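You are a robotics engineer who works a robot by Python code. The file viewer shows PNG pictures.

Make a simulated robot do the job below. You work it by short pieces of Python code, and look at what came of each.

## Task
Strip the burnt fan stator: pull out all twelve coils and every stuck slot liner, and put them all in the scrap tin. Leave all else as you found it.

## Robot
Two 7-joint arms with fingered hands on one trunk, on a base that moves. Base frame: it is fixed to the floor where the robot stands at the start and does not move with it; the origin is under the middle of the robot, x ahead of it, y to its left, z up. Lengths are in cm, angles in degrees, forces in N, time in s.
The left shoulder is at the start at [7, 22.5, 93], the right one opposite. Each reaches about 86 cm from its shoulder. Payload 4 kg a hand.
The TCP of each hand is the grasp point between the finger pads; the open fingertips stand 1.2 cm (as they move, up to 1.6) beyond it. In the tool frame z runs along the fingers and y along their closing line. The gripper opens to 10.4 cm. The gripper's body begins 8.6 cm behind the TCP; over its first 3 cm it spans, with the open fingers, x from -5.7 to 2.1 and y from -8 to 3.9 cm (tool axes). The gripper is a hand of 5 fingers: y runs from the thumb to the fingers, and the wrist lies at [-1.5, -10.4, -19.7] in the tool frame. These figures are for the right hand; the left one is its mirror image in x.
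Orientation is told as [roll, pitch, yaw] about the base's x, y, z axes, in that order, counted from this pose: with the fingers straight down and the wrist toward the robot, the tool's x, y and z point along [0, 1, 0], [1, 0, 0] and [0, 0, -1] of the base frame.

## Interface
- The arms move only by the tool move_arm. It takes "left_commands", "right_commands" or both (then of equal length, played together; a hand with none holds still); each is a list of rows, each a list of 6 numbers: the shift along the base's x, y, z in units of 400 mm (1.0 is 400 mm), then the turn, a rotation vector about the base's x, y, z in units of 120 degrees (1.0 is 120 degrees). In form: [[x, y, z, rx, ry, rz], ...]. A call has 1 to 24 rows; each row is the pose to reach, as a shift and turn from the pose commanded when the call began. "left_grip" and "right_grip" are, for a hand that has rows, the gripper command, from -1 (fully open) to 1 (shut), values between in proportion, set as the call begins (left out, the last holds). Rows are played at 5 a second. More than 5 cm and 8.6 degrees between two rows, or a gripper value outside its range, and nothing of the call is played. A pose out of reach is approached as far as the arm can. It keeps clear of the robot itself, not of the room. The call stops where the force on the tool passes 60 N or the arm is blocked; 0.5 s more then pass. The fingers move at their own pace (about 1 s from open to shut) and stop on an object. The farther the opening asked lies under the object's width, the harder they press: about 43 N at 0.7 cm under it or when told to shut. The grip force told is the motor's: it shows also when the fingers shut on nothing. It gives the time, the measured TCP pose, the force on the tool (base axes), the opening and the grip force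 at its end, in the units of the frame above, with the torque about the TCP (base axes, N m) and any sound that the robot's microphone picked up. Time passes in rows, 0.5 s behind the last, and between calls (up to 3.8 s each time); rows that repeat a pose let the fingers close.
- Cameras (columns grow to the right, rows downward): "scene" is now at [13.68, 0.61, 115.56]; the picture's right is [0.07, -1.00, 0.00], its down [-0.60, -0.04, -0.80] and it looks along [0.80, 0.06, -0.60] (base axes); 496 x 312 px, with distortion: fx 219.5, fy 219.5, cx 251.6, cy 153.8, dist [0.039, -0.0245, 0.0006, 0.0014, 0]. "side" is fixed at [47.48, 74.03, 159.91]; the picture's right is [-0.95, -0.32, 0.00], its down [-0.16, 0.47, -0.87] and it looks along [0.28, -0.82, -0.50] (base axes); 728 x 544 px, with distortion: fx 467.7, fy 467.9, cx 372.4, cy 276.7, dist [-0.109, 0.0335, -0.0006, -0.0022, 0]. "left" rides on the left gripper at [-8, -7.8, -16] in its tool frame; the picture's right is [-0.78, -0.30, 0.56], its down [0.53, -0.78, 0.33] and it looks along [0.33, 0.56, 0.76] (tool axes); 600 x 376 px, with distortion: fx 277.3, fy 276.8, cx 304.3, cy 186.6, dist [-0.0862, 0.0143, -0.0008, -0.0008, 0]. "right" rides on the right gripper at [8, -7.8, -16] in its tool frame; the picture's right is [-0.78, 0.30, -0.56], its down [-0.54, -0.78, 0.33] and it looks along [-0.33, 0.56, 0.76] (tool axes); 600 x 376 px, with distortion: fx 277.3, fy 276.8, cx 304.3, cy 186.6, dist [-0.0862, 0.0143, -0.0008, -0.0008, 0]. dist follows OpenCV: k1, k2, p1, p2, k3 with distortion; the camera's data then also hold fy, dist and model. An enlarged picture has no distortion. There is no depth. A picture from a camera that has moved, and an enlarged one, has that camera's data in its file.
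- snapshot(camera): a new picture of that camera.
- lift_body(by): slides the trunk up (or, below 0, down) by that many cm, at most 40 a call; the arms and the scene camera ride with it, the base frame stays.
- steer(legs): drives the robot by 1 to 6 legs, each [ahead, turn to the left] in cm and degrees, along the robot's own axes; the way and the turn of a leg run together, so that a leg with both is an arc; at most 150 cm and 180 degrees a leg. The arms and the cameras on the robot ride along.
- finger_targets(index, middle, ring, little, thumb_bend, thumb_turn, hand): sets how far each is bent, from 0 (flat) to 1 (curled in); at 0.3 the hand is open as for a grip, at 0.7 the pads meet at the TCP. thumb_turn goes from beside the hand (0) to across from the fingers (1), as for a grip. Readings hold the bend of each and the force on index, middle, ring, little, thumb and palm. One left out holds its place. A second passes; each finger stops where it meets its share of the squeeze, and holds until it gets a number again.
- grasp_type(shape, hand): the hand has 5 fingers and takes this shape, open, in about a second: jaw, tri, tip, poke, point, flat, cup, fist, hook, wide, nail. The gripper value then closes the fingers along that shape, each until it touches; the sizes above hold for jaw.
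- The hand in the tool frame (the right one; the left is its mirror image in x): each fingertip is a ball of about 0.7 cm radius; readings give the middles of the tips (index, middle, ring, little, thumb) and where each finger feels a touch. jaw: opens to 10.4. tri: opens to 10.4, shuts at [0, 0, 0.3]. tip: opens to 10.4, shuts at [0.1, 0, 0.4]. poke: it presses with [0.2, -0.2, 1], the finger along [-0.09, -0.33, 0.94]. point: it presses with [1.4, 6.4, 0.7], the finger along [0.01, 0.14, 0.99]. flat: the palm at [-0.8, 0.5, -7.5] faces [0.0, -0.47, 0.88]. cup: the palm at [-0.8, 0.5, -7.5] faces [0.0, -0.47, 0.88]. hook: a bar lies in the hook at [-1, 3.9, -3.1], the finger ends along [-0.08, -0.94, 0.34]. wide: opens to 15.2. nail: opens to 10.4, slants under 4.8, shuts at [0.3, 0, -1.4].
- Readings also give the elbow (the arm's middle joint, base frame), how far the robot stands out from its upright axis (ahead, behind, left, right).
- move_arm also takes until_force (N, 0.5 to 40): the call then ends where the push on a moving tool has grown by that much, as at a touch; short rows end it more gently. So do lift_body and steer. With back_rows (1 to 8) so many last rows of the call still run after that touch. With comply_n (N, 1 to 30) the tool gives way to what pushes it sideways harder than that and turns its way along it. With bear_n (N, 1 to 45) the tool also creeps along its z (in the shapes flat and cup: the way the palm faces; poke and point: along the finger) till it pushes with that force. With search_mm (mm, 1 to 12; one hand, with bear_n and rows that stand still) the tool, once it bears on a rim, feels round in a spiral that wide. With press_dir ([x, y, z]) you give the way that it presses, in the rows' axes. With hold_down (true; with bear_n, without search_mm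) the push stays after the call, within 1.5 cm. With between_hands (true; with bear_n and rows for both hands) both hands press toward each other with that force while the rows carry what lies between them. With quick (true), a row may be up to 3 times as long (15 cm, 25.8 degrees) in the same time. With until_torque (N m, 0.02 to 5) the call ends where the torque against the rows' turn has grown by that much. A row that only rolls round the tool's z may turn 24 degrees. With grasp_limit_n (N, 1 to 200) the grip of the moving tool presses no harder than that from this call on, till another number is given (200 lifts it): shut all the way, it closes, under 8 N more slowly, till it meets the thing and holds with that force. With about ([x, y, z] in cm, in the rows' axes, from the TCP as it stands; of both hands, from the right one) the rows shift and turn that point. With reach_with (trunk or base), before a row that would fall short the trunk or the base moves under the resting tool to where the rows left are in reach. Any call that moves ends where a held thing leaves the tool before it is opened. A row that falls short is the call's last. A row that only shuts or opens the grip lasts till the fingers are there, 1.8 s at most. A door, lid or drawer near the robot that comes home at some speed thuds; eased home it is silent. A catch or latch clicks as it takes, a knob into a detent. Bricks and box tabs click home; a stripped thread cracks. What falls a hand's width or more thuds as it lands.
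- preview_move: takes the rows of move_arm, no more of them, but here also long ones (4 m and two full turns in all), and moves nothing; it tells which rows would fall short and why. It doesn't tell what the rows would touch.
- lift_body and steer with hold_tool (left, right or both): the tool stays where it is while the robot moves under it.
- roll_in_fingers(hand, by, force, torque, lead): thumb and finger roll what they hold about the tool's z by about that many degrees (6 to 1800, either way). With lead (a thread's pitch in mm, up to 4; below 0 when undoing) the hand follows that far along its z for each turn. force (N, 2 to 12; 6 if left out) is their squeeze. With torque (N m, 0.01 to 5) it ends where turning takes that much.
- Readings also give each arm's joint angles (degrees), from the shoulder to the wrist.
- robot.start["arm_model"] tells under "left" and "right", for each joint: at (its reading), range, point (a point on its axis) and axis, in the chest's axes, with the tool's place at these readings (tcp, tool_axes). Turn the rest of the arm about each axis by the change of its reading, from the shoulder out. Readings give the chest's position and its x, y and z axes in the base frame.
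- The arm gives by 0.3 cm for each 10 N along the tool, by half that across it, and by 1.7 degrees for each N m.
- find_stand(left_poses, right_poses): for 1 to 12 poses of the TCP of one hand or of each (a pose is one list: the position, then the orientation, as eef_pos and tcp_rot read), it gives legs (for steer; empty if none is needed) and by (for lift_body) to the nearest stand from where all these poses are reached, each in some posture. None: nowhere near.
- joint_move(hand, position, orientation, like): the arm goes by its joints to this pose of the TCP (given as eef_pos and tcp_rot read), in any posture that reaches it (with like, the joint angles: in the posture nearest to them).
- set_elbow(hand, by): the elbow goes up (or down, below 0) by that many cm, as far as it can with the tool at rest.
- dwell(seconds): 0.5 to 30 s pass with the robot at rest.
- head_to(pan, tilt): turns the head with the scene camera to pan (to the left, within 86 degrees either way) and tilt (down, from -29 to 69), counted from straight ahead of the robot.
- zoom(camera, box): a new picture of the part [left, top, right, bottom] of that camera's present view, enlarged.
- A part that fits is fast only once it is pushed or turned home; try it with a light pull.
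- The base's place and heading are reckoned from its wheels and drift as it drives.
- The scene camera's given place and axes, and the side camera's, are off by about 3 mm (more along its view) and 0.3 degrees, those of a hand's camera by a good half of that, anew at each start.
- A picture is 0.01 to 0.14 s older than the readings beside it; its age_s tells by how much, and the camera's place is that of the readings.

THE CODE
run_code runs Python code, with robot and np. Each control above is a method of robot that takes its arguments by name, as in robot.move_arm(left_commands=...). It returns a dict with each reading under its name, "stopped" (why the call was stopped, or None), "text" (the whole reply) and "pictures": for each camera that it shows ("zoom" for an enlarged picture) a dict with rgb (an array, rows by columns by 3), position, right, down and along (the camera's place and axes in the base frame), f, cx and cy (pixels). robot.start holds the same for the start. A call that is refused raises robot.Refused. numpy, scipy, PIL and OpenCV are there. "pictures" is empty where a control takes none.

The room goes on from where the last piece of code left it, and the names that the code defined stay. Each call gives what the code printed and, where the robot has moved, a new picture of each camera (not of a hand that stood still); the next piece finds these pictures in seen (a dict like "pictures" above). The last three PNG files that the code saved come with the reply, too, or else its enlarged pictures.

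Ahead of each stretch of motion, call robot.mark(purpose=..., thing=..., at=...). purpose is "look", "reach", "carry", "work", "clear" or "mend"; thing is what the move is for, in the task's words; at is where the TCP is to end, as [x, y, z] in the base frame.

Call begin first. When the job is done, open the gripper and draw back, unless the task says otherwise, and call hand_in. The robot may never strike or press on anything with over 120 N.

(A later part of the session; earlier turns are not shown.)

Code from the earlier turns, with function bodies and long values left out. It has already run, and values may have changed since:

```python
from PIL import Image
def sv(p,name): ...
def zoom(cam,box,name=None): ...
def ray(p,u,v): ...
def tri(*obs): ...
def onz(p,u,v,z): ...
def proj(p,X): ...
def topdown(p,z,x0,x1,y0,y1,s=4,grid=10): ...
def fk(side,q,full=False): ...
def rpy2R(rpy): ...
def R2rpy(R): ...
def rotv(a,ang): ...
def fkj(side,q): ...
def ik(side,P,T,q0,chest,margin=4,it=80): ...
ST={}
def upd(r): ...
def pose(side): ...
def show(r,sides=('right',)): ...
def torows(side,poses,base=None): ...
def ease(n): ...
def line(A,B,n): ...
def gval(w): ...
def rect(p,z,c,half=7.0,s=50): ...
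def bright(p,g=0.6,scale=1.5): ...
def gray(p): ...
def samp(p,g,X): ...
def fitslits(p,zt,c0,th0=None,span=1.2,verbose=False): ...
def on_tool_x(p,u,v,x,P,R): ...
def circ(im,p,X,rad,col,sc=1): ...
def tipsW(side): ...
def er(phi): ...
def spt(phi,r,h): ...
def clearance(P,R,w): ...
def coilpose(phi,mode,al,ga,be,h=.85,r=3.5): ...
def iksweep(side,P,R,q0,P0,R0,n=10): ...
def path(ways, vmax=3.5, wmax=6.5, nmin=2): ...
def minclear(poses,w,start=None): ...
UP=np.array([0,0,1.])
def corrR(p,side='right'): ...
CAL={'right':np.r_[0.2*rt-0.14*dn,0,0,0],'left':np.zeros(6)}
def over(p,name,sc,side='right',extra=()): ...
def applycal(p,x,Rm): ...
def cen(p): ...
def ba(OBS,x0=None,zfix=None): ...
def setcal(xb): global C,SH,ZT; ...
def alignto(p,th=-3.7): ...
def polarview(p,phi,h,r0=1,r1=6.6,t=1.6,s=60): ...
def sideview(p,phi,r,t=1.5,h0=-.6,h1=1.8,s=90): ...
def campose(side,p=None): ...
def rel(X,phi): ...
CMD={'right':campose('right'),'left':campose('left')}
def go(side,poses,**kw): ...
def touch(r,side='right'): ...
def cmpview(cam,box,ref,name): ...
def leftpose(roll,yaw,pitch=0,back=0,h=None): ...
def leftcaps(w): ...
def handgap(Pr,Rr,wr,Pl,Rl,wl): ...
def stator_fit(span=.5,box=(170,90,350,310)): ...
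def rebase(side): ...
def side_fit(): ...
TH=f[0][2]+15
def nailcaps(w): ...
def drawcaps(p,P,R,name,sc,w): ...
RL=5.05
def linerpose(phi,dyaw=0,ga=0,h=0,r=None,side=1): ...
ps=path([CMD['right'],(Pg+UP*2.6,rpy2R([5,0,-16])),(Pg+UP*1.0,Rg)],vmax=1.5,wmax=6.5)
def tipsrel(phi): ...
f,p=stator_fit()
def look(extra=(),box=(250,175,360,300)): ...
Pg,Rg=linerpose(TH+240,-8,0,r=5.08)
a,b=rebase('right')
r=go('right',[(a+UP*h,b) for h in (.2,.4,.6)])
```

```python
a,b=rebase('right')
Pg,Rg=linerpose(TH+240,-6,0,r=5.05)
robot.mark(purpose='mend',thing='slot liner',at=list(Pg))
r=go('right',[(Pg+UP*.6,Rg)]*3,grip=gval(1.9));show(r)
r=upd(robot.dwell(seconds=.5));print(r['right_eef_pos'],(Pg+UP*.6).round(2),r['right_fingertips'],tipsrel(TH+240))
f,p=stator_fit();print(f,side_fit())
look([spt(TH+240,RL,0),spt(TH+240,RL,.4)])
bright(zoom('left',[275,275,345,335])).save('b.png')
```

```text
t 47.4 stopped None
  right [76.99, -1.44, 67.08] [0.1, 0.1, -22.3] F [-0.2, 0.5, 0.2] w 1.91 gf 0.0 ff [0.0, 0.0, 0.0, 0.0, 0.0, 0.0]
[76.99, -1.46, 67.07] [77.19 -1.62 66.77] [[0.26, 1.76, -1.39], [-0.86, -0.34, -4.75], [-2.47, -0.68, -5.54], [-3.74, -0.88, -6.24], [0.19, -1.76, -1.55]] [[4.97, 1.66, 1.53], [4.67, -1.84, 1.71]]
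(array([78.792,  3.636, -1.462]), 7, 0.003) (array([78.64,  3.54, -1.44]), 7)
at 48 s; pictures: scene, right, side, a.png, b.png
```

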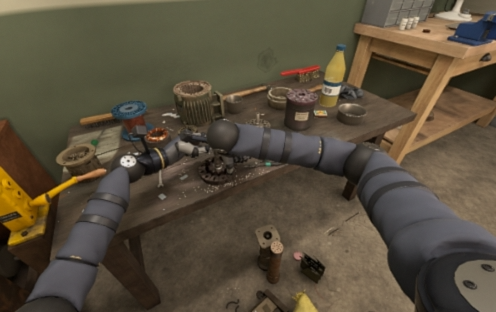

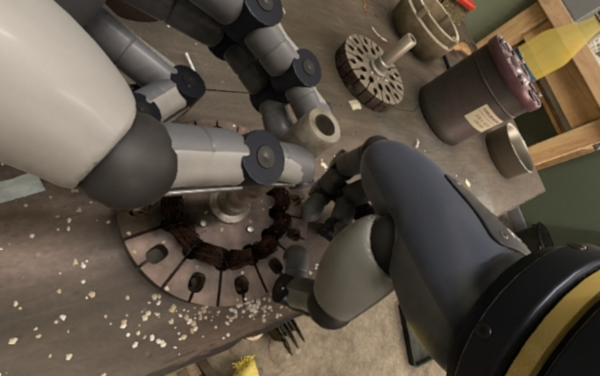

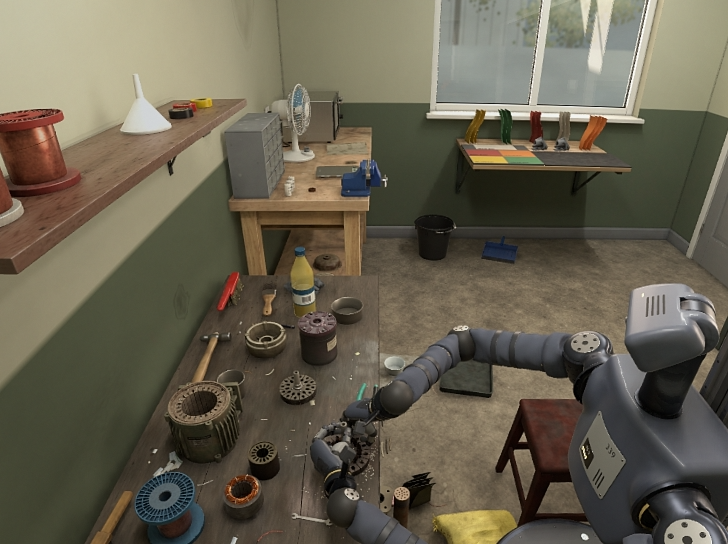

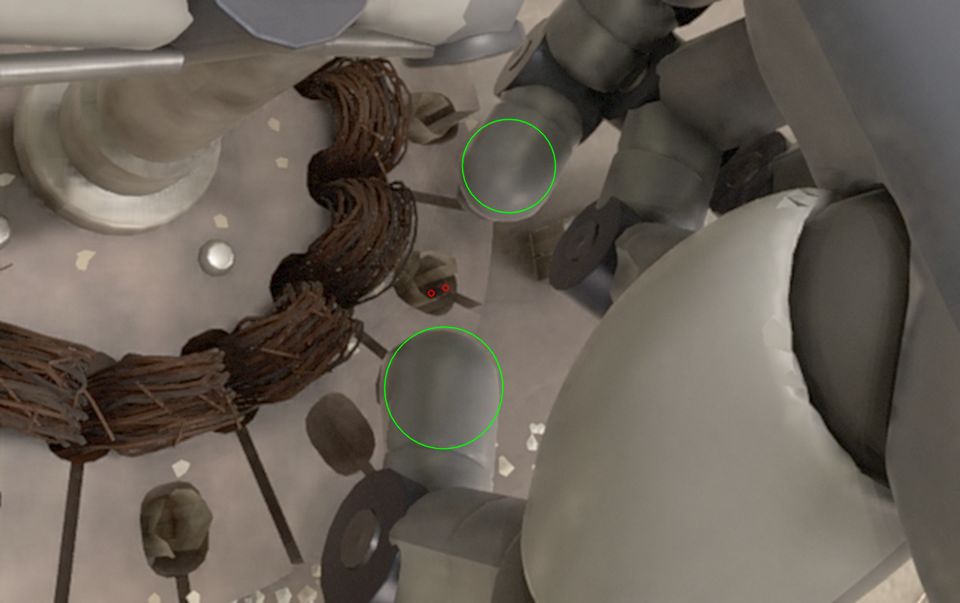

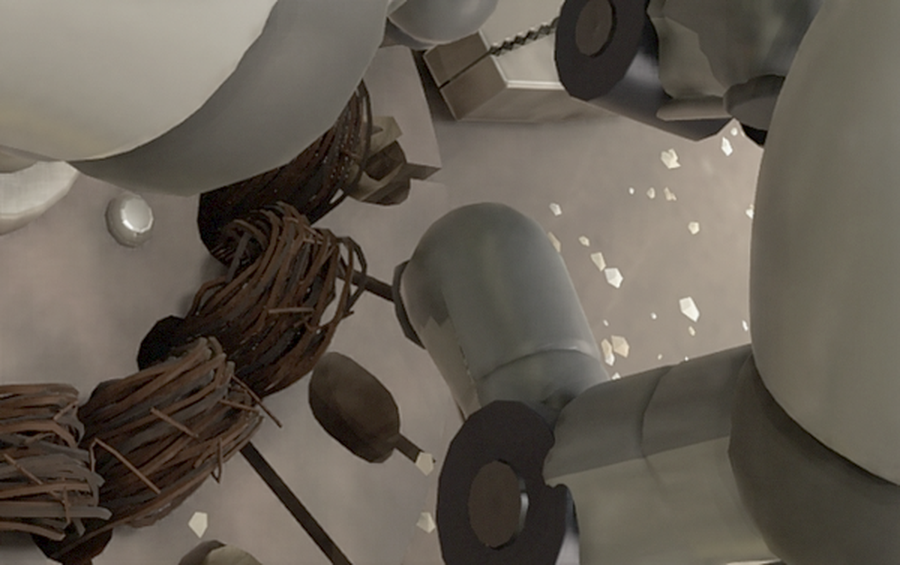

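```python
C=f[0][:2].copy();TH=f[0][2]+15;rebase('right')
Pg,Rg=linerpose(TH+240,-6,0,r=5.05)
r=go('right',[(Pg+UP*h,Rg) for h in (.45,.15,.1,.1,.1,.1)],bear_n=4);show(r);print(touch(r),tipsrel(TH+240),r['right_fingertips'])
f,p=stator_fit();print(f)
def touchrel(r,phi):
    import re
    l=[l for l in r['text'].split('\n') if l.startswith('right_touch')]
    if not l: return None
    a,b=campose('right')
    return [rel(a+b@np.array(eval(m)),phi).tolist() for m in re.findall(r'\[[-0-9., ]+\]',l[0].replace('[[','[').replace(']]',']')) if m.count(',')==2 and '-,' not in m]
print(touchrel(r,TH+240))
r=go('right',[CMD['right']]*3,grip=1,grasp_limit_n=4,bear_n=4);show(r);print(touch(r),r['right_fingertips'])
f,p=stator_fit();print(f);C=f[0][:2].copy();print(tipsrel(TH+240),touchrel(r,TH+240))
look([spt(TH+240,RL,0),spt(TH+240,RL,.4)])
bright(zoom('left',[275,275,345,335])).save('b.png')
```

```text
t 49.5 stopped None
  right [77.19, -1.87, 66.07] [0.3, -0.5, -22.4] F [-0.7, -0.2, 4.7] w 1.94 gf 0.1 ff [2.1, 0.0, 0.1, 0.0, 2.8, 0.0]
['left_mean force: [1.25, 2.2, 21.54]', 'right_mean force: [0.46, -0.41, 4.44]', 'right_touch: [[0.55, 1.26, -0.74], -, -, -, [0.12, -1.72, -0.73]]'] [[5.31, 1.86, 0.58], [5.07, -1.56, 0.65]] [[0.31, 1.69, -1.41], [-0.86, -0.34, -4.75], [-2.47, -0.68, -5.54], [-3.74, -0.88, -6.24], [0.2, -1.73, -1.52]]
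(array([78.8  ,  3.615, -1.293]), 6, 0.003)
[[5.03, 1.46, -0.09], [5.15, -1.55, -0.14]]
t 50.5 stopped None
  right [77.28, -1.7, 66.11] [0.3, -0.6, -22.4] F [0.4, -1.0, 4.1] w 0.42 gf 0.1 ff [3.9, 0.0, 0.1, 0.1, 0.3, 0.1]
['left_mean force: [1.13, 2.52, 21.26]', 'right_mean force: [0.94, -0.54, 4.07]', 'right_touch: [[0.53, 1.15, -0.73], -, -, -, [0.22, -0.37, -0.9]]', 'heard: snap'] [[0.41, 0.92, -1.43], [-0.86, -0.34, -4.75], [-2.47, -0.68, -5.54], [-3.74, -0.88, -6.24], [0.14, -0.9, -1.54]]
(array([78.736,  3.591, -1.364]), 7, 0.005)
[[5.07, 1.17, 0.59], [5.15, -0.67, 0.69]] [[4.97, 1.42, -0.1], [5.12, -0.13, 0.05]]
at 51 s; pictures: scene, right, side, a.png, b.png
```

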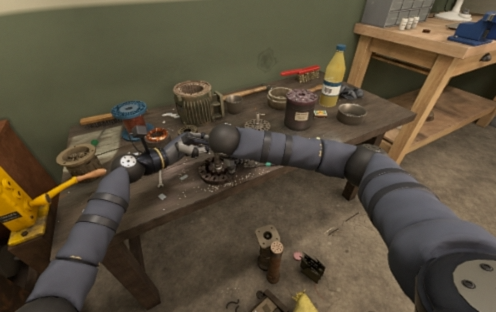

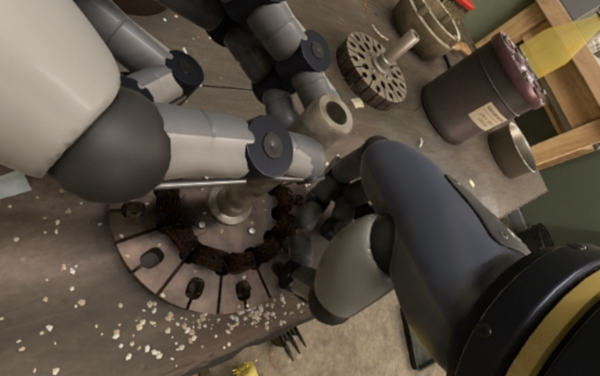

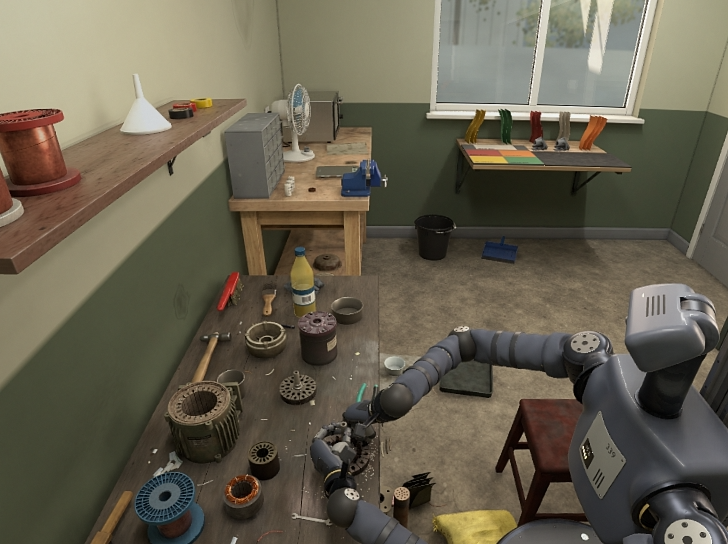

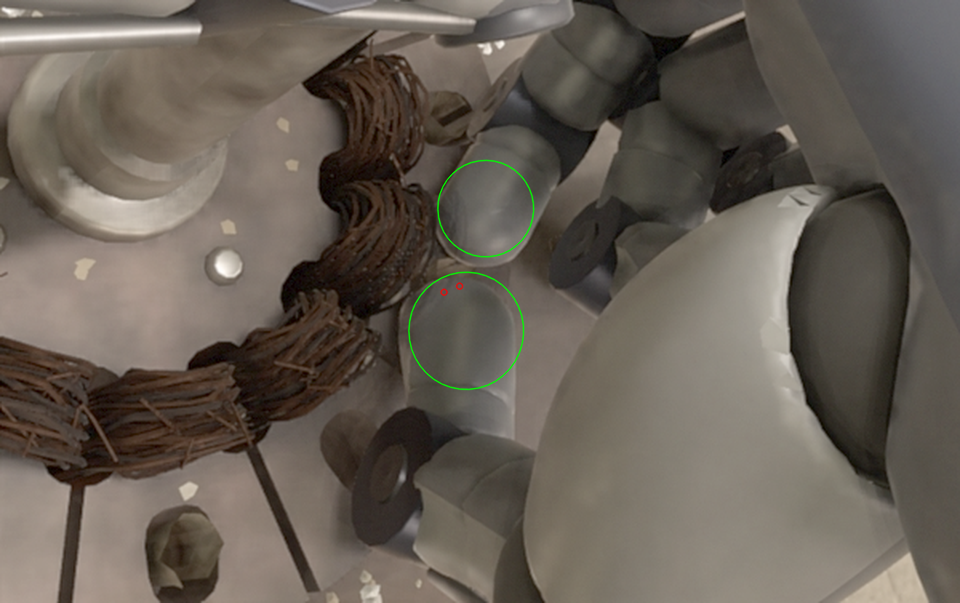

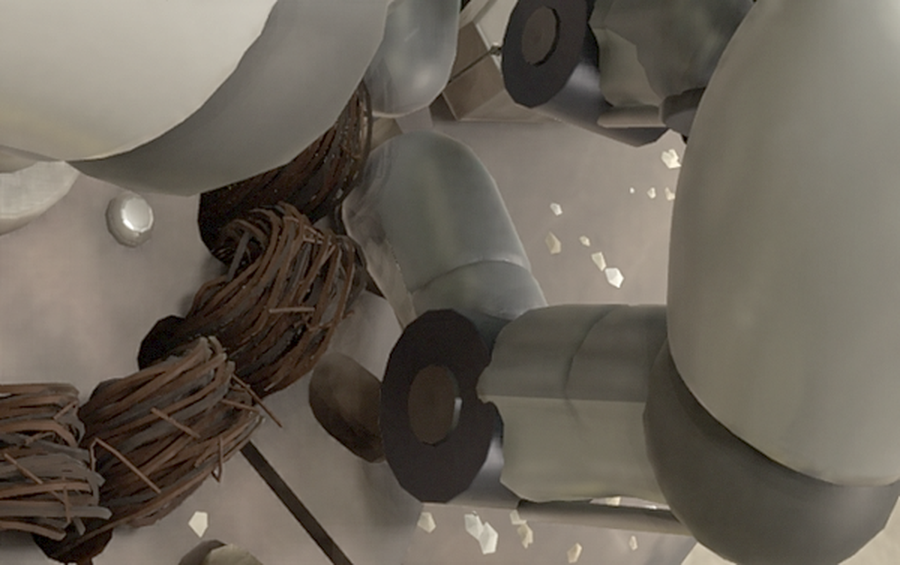

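```python
print(r['text'][-500:])
bright(zoom('side',[345,432,370,455])).save('c.png')
r=go('right',[CMD['right']]*3,grip=1,grasp_limit_n=6,bear_n=3);show(r);print(touch(r),r['right_fingertips'])
f,p=stator_fit();print(f);C=f[0][:2].copy();print(tipsrel(TH+240),touchrel(r,TH+240))
look([spt(TH+240,RL,0),spt(TH+240,RL,.4)])
bright(zoom('left',[275,275,345,335])).save('b.png')
```

```text
-, -, -, [0.22, -0.37, -0.9]]
right_joint angles: [65.6, 38.6, -69.5, 99.6, -145.8, 99.5, -89.6]
right_elbow: [56.48, -28.07, 82.25]
right joints allow a turn about the tool's z of: [280.0, -70.0]
trunk travel left (down, up): [-42.3, 51.7]
robot x, y, heading: [13.72, 2.0, 17.3]
stands out: [69.9, 27.0, 30.8, 49.1]
chest position: [13.56, 2.12, 92.66]
chest axes: [[0.955, 0.2967, 0.0028], [-0.2967, 0.955, -0.001], [-0.003, 0.0001, 1.0]]
head pan, tilt: [-28.0, 40.0]
heard: snap
stops so far: 1
t 51.6 stopped None
  right [77.28, -1.68, 66.12] [0.2, -0.5, -22.4] F [1.5, 0.1, 3.6] w 0.36 gf 5.8 ff [6.3, 0.1, 0.0, 0.0, 4.2, 0.1]
['left_mean force: [0.79, 2.18, 21.2]', 'right_mean force: [1.36, 0.22, 3.11]', 'right_touch: [[0.3, 0.36, -0.9], -, -, -, [0.13, -0.3, -0.88]]'] [[0.35, 0.81, -1.38], [-0.92, -0.37, -5.52], [-2.46, -0.67, -6.17], [-3.61, -0.68, -6.84], [0.33, -0.93, -1.42]]
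(array([78.758,  3.591, -1.321]), 6, 0.003)
[[5.09, 1.02, 0.55], [4.93, -0.71, 0.58]] [[5.09, 0.57, 0.07], [5.19, -0.1, 0.04]]
at 52 s; pictures: scene, side, c.png, a.png, b.png
```

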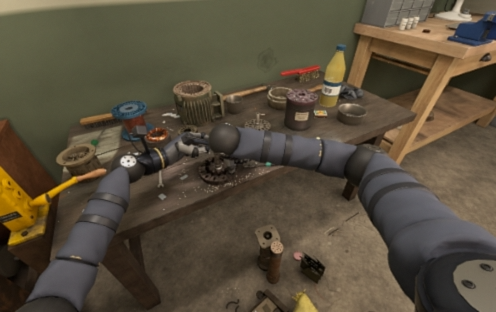

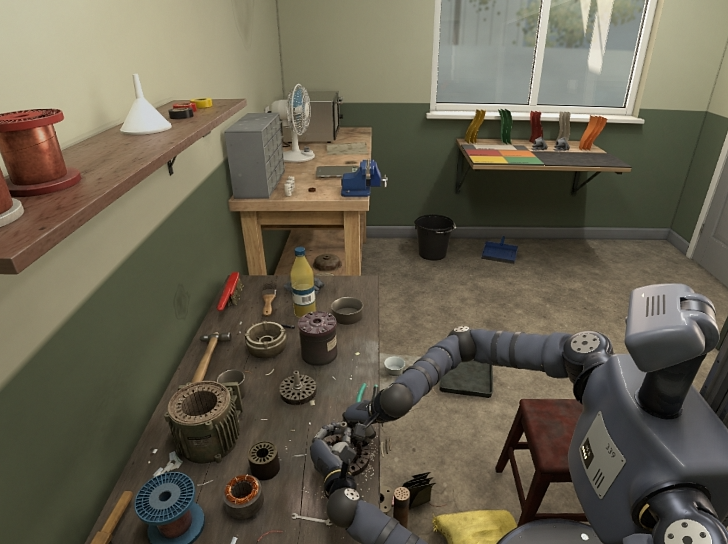

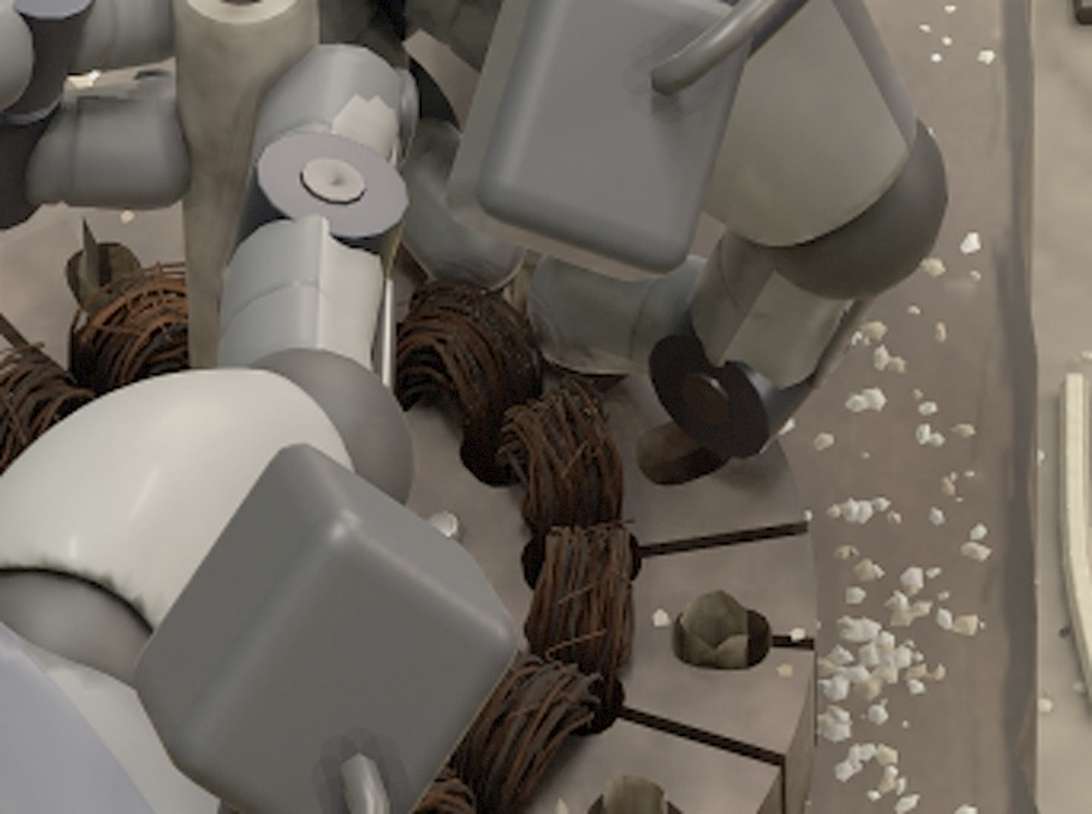

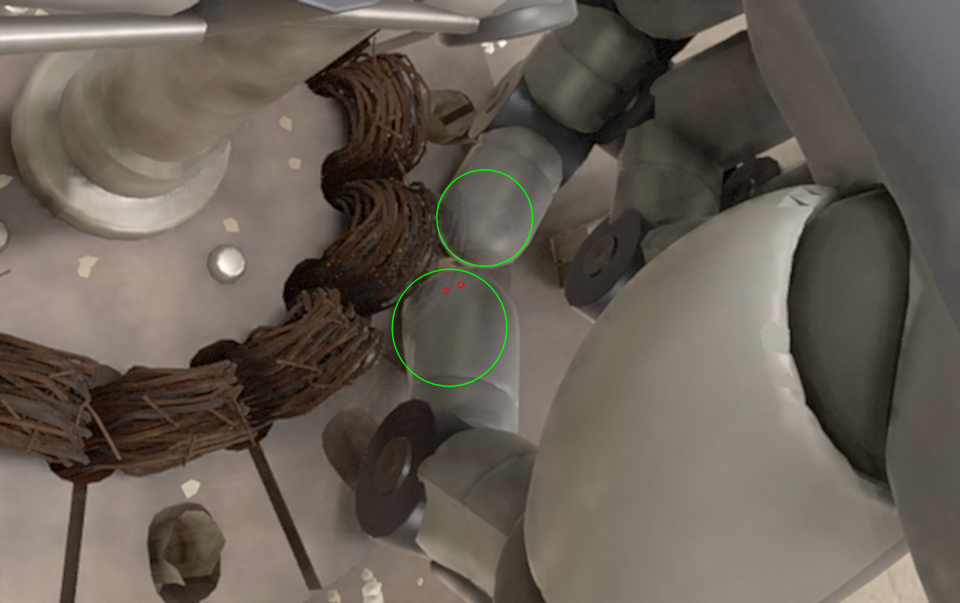

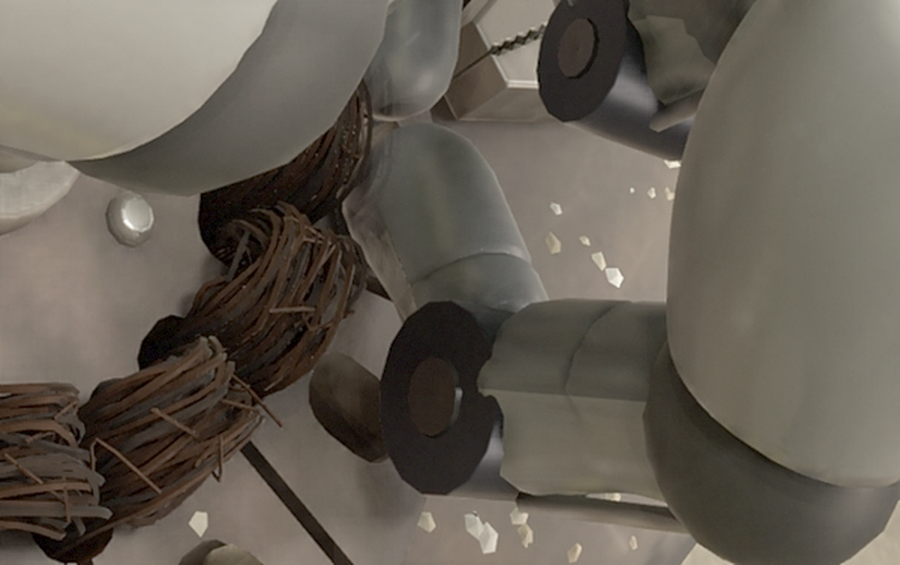

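```python
a,b=rebase('right')
robot.mark(purpose='work',thing='slot liner',at=list(a+UP*3))
r=go('right',[(a+UP*h,b) for h in (.15,.3,.5,.7)]);show(r);print(touch(r),r['right_fingertips'],tipsrel(TH+240))
look([spt(TH+240,RL,0),spt(TH+240,RL,.4)])
bright(zoom('left',[275,275,345,335])).save('b.png')
bright(zoom('side',[345,432,370,455])).save('c.png')
```

```text
t 53.3 stopped stopped in row 4 (right hand): the held thing left the tool; the commanded pose is now the measured one
  right [77.16, -1.77, 66.64] [0.2, -0.3, -22.4] F [0.1, 0.7, 0.3] w 0.0 gf 6.0 ff [0.0, 0.0, 0.0, 0.0, 0.0, 0.0]
[] [[0.39, 0.61, -1.47], [-0.92, -0.26, -5.9], [-2.51, -0.48, -6.61], [-3.66, -0.47, -6.9], [0.3, -0.62, -1.64]] [[5.25, 0.68, 1.1], [5.21, -0.55, 1.26]]
at 53 s; pictures: scene, right, side, a.png, b.png, c.png
```

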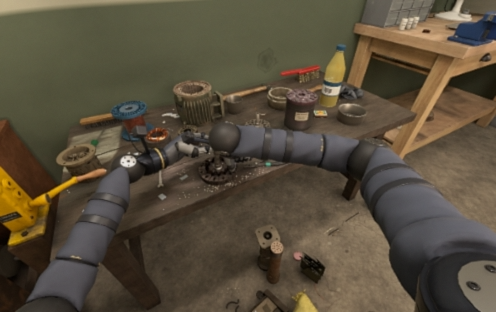

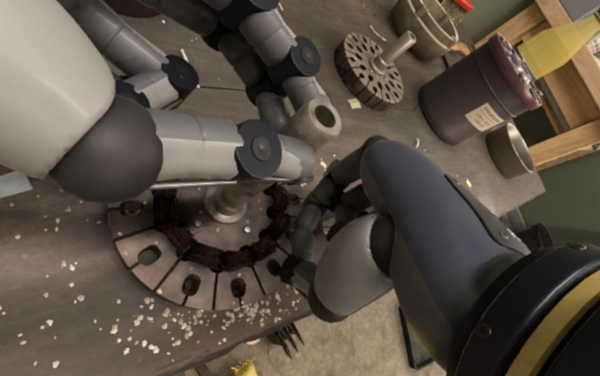

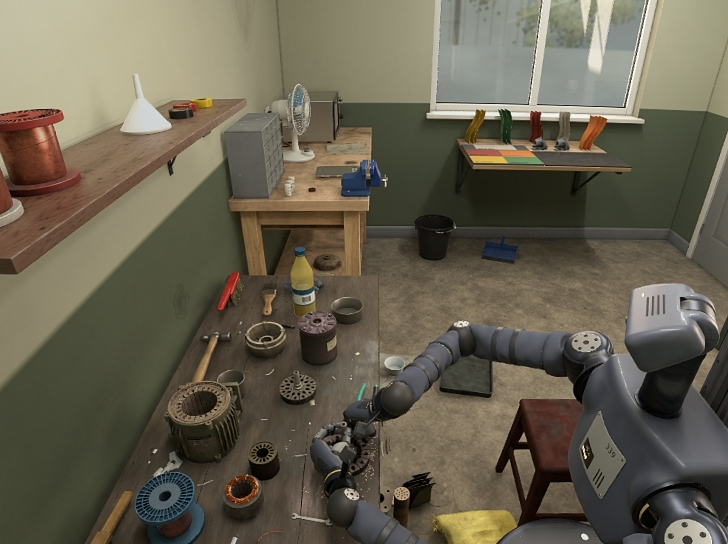

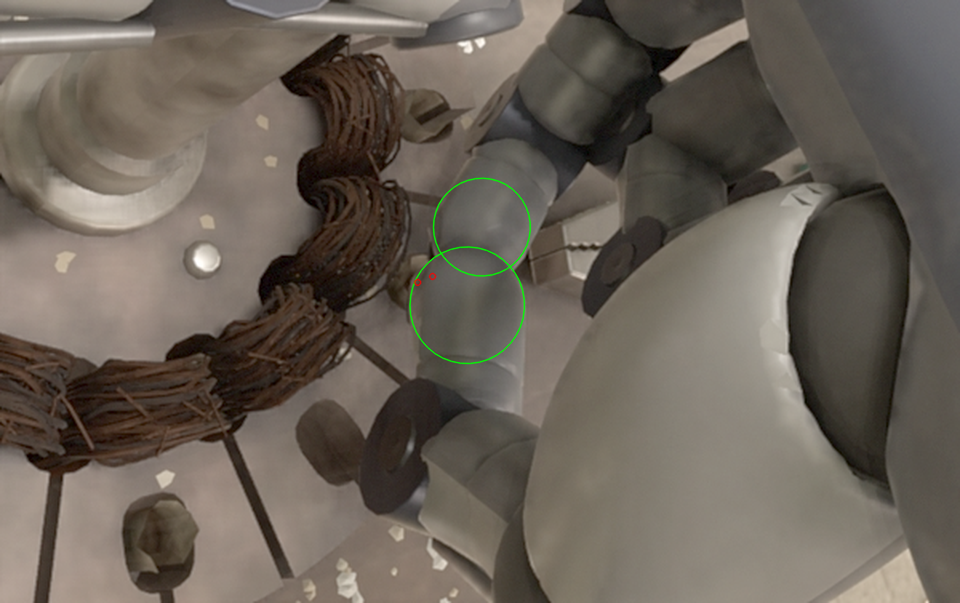

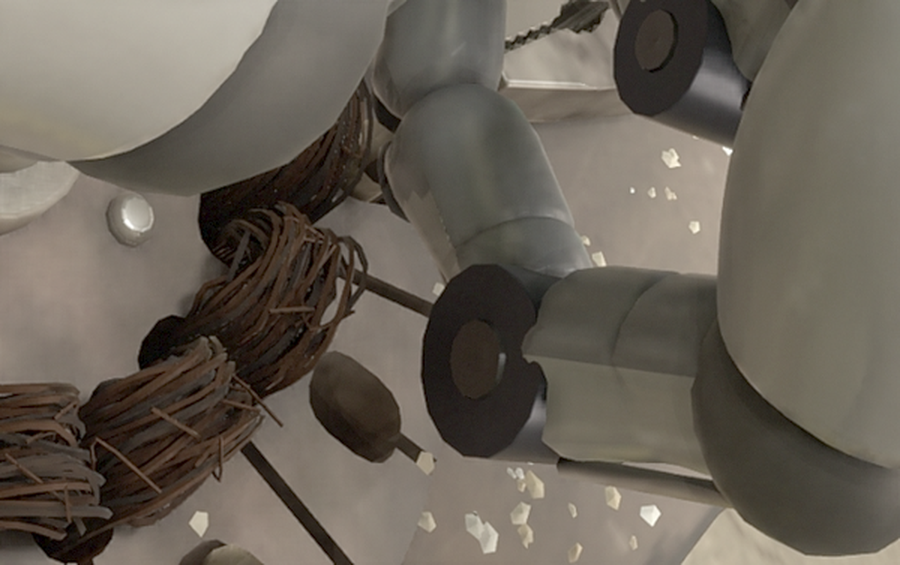

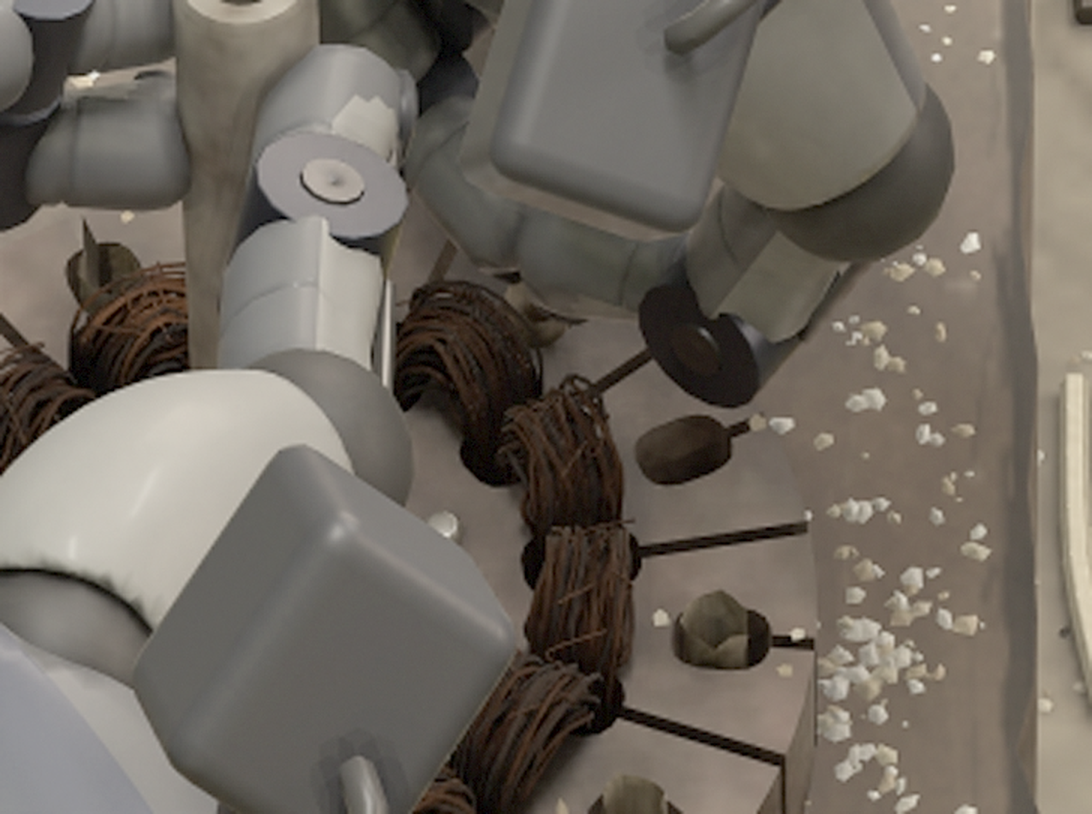

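```python
a,b=rebase('right')
robot.mark(purpose='mend',thing='slot liner',at=list(a+UP*.3))
r=go('right',[(a+UP*.3,b)]*3,grip=gval(1.7));show(r)
f,p=stator_fit();print(f);C=f[0][:2].copy();print(tipsrel(TH+240))
look([spt(TH+240,RL,0),spt(TH+240,RL,.4)])
bright(zoom('left',[275,275,345,335])).save('b.png')
bright(zoom('side',[345,432,370,455])).save('c.png')
```

```text
t 54.4 stopped None
  right [77.15, -1.93, 66.89] [0.2, -0.3, -22.4] F [0.7, 0.3, -0.3] w 1.63 gf 0.0 ff [0.0, 0.1, 0.1, 0.0, 0.1, 0.1]
(array([78.747,  3.499, -1.383]), 6, 0.003)
[[5.41, 1.8, 1.34], [5.08, -1.48, 1.54]]
at 54 s; pictures: scene, right, side, a.png, b.png, c.png
```

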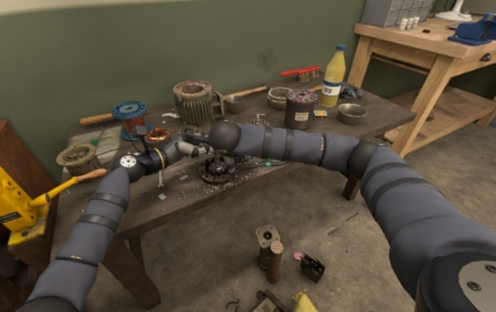

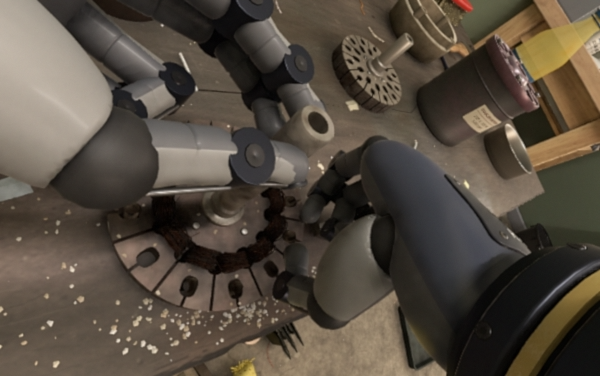

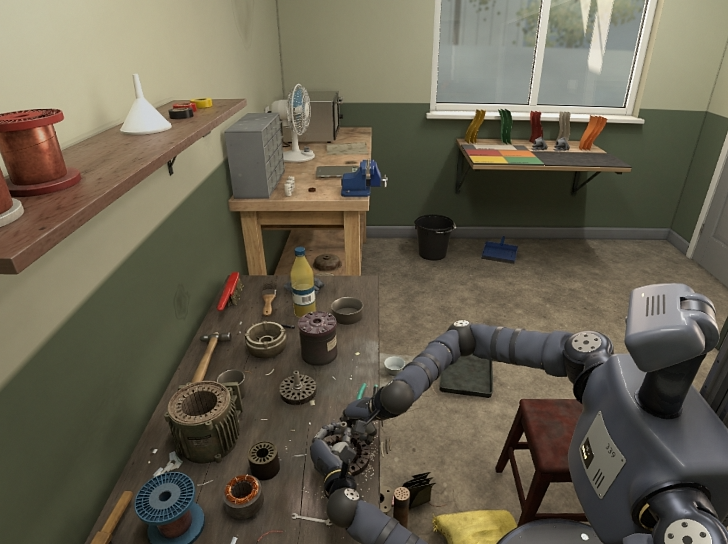

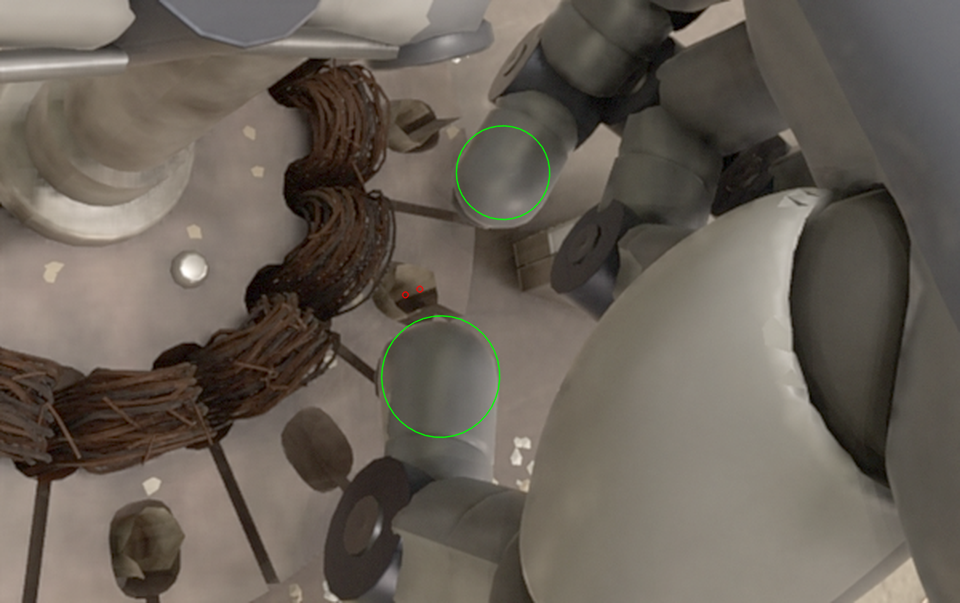

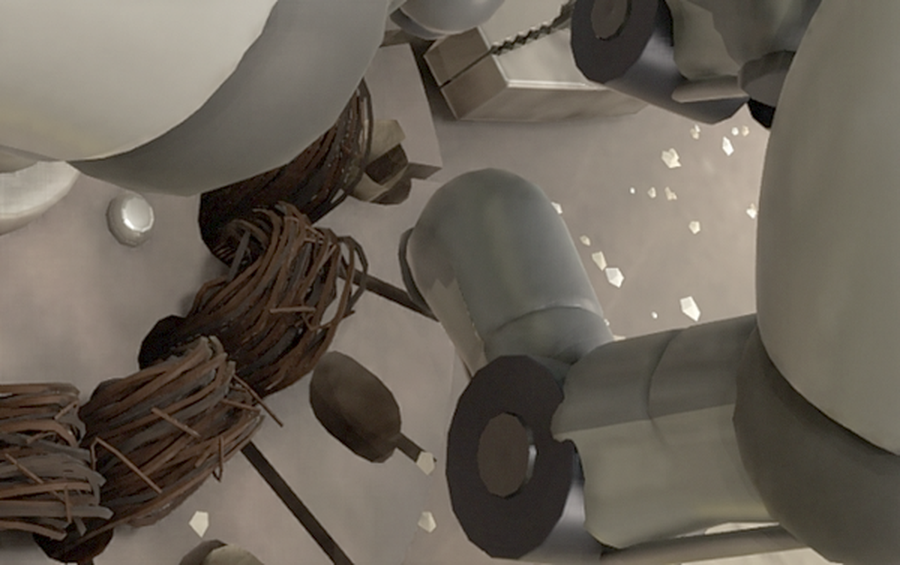

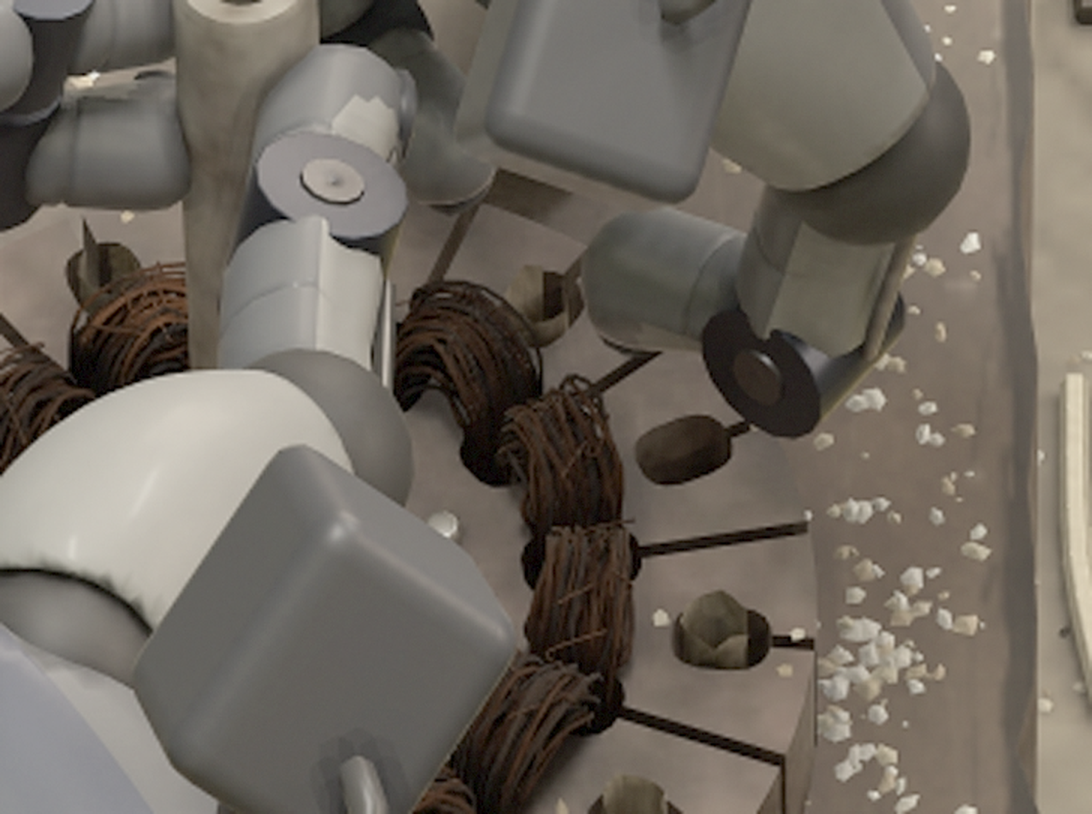

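```python
rebase('right')
Pg,Rg=linerpose(TH+240,-6,0,r=5.08,h=-.1);Pg=Pg+Rg[:,1]*.1
r=go('right',[(Pg+UP*h,Rg) for h in (.4,.15,.1,.1,.1)],bear_n=4);show(r);print(touch(r))
f,p=stator_fit();print(f);C=f[0][:2].copy();print(tipsrel(TH+240),touchrel(r,TH+240))
r=go('right',[CMD['right']]*6,grip=1,grasp_limit_n=16,bear_n=4);show(r);print(touch(r),r['right_fingertips'])
f,p=stator_fit();print(f);C=f[0][:2].copy();print(tipsrel(TH+240),touchrel(r,TH+240))
look([spt(TH+240,RL,0),spt(TH+240,RL,.4)])
bright(zoom('left',[275,275,345,335])).save('b.png')
bright(zoom('side',[345,432,370,455])).save('c.png')
```

```text
t 55.9 stopped None
  right [77.29, -1.74, 66.01] [0.2, -0.2, -22.5] F [0.4, 0.3, 4.7] w 1.7 gf 0.1 ff [3.7, 0.0, 0.0, 0.1, 0.8, 0.1]
['left_mean force: [1.29, 2.57, 21.11]', 'right_mean force: [0.61, -0.22, 5.05]', 'right_touch: [[0.54, 1.38, -0.69], -, -, -, [0.2, -1.6, -0.67]]']
(array([78.823,  3.563, -1.445]), 3, 0.001)
[[5.13, 1.83, 0.61], [4.91, -1.45, 0.76]] [[4.9, 1.56, -0.06], [4.93, -1.44, -0.09]]
t 57.6 stopped None
  right [77.27, -1.73, 66.03] [0.1, -0.2, -22.5] F [1.9, -1.7, 5.1] w 0.33 gf 5.3 ff [7.4, 0.0, 0.0, 0.1, 2.5, 0.0]
['left_mean force: [0.66, 2.35, 21.03]', 'right_mean force: [2.0, -1.07, 4.19]', 'right_touch: [[0.36, 0.56, -0.92], -, -, -, [0.22, -0.54, -1.03]]'] [[0.35, 0.67, -1.37], [-0.81, -0.46, -5.12], [-2.52, -0.58, -5.94], [-3.62, -0.74, -6.52], [0.31, -1.01, -1.58]]
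(array([78.752,  3.586, -1.271]), 4, 0.002)
[[5.11, 0.95, 0.55], [4.97, -0.73, 0.76]] [[5.09, 0.84, 0.1], [5.11, -0.27, 0.21]]
at 58 s; pictures: scene, right, side, a.png, b.png, c.png
```

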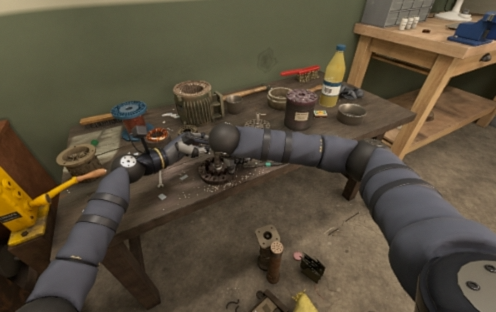

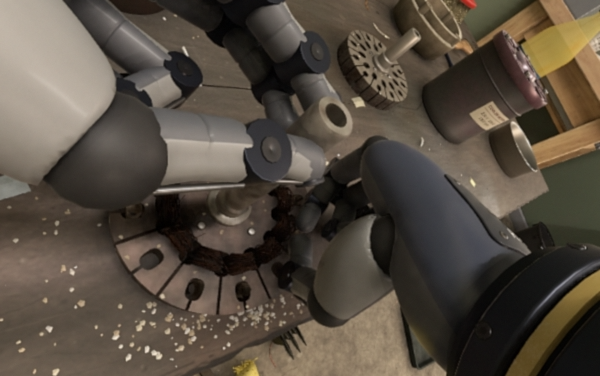

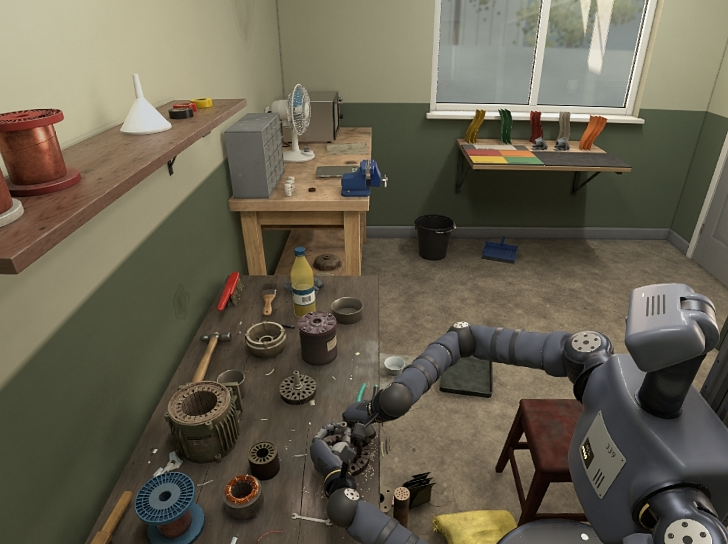

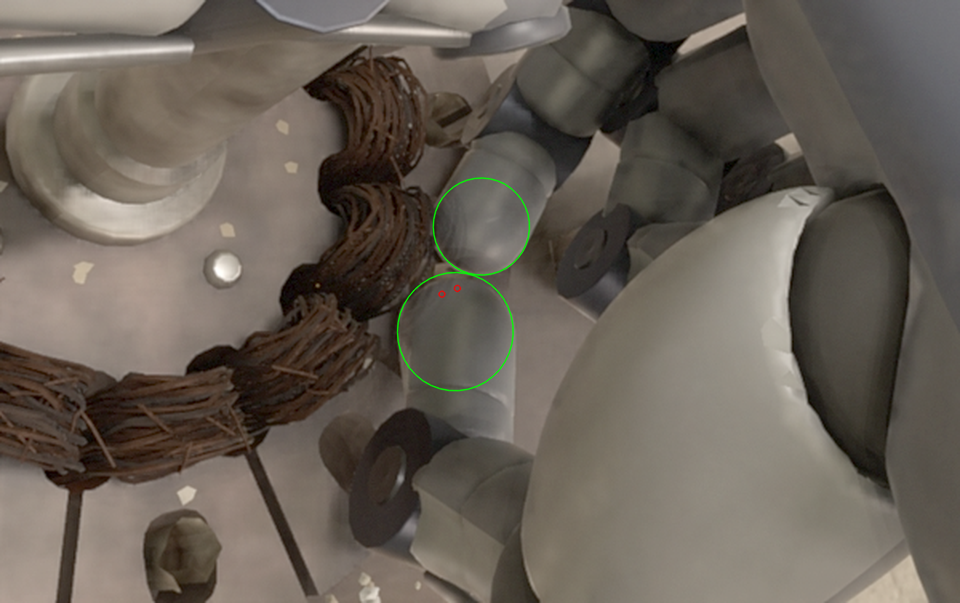

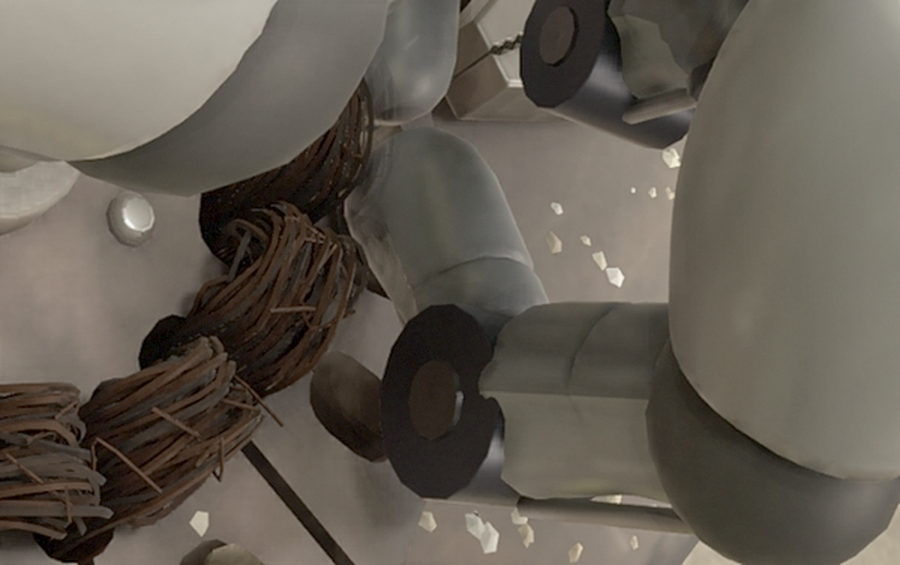

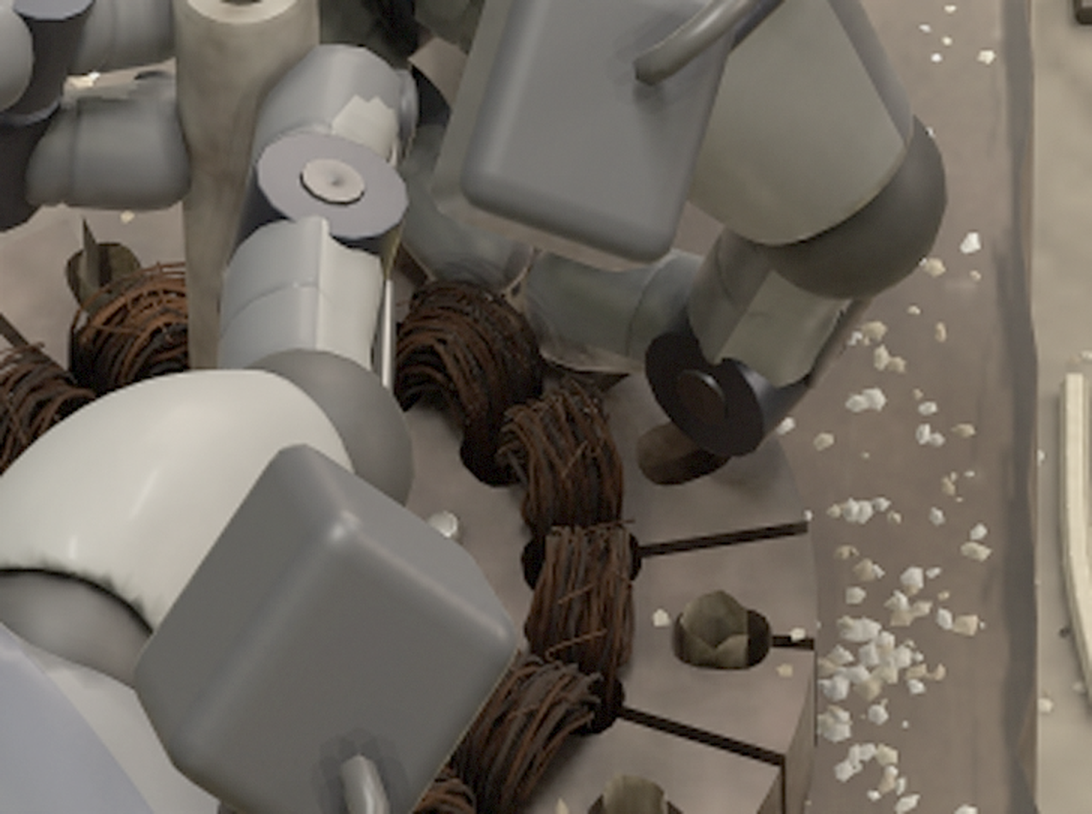

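```python
r=upd(robot.dwell(seconds=.6));show(r);print(touch(r),r['right_fingertips'],tipsrel(TH+240),touchrel(r,TH+240))
look([spt(TH+240,RL,0),spt(TH+240,RL,.4)])
bright(zoom('side',[350,436,366,450])).save('c.png')
```

```text
t 58.2 stopped None
  right [77.27, -1.73, 66.03] [0.1, -0.2, -22.5] F [2.4, -2.4, 3.8] w 0.33 gf 4.8 ff [7.6, 0.0, 0.1, 0.1, 2.5, 0.0]
['left_mean force: [0.68, 2.83, 21.43]', 'right_mean force: [2.1, -2.14, 4.4]', 'right_touch: [[0.58, 0.48, -0.9], -, -, -, [0.18, -0.52, -1.02]]'] [[0.35, 0.67, -1.37], [-0.81, -0.46, -5.12], [-2.51, -0.59, -5.95], [-3.72, -0.77, -6.44], [0.31, -1.01, -1.58]] [[5.12, 0.95, 0.55], [4.98, -0.73, 0.76]] [[4.87, 0.78, 0.08], [5.16, -0.25, 0.2]]
at 58 s; pictures: scene, side, a.png, c.png
```

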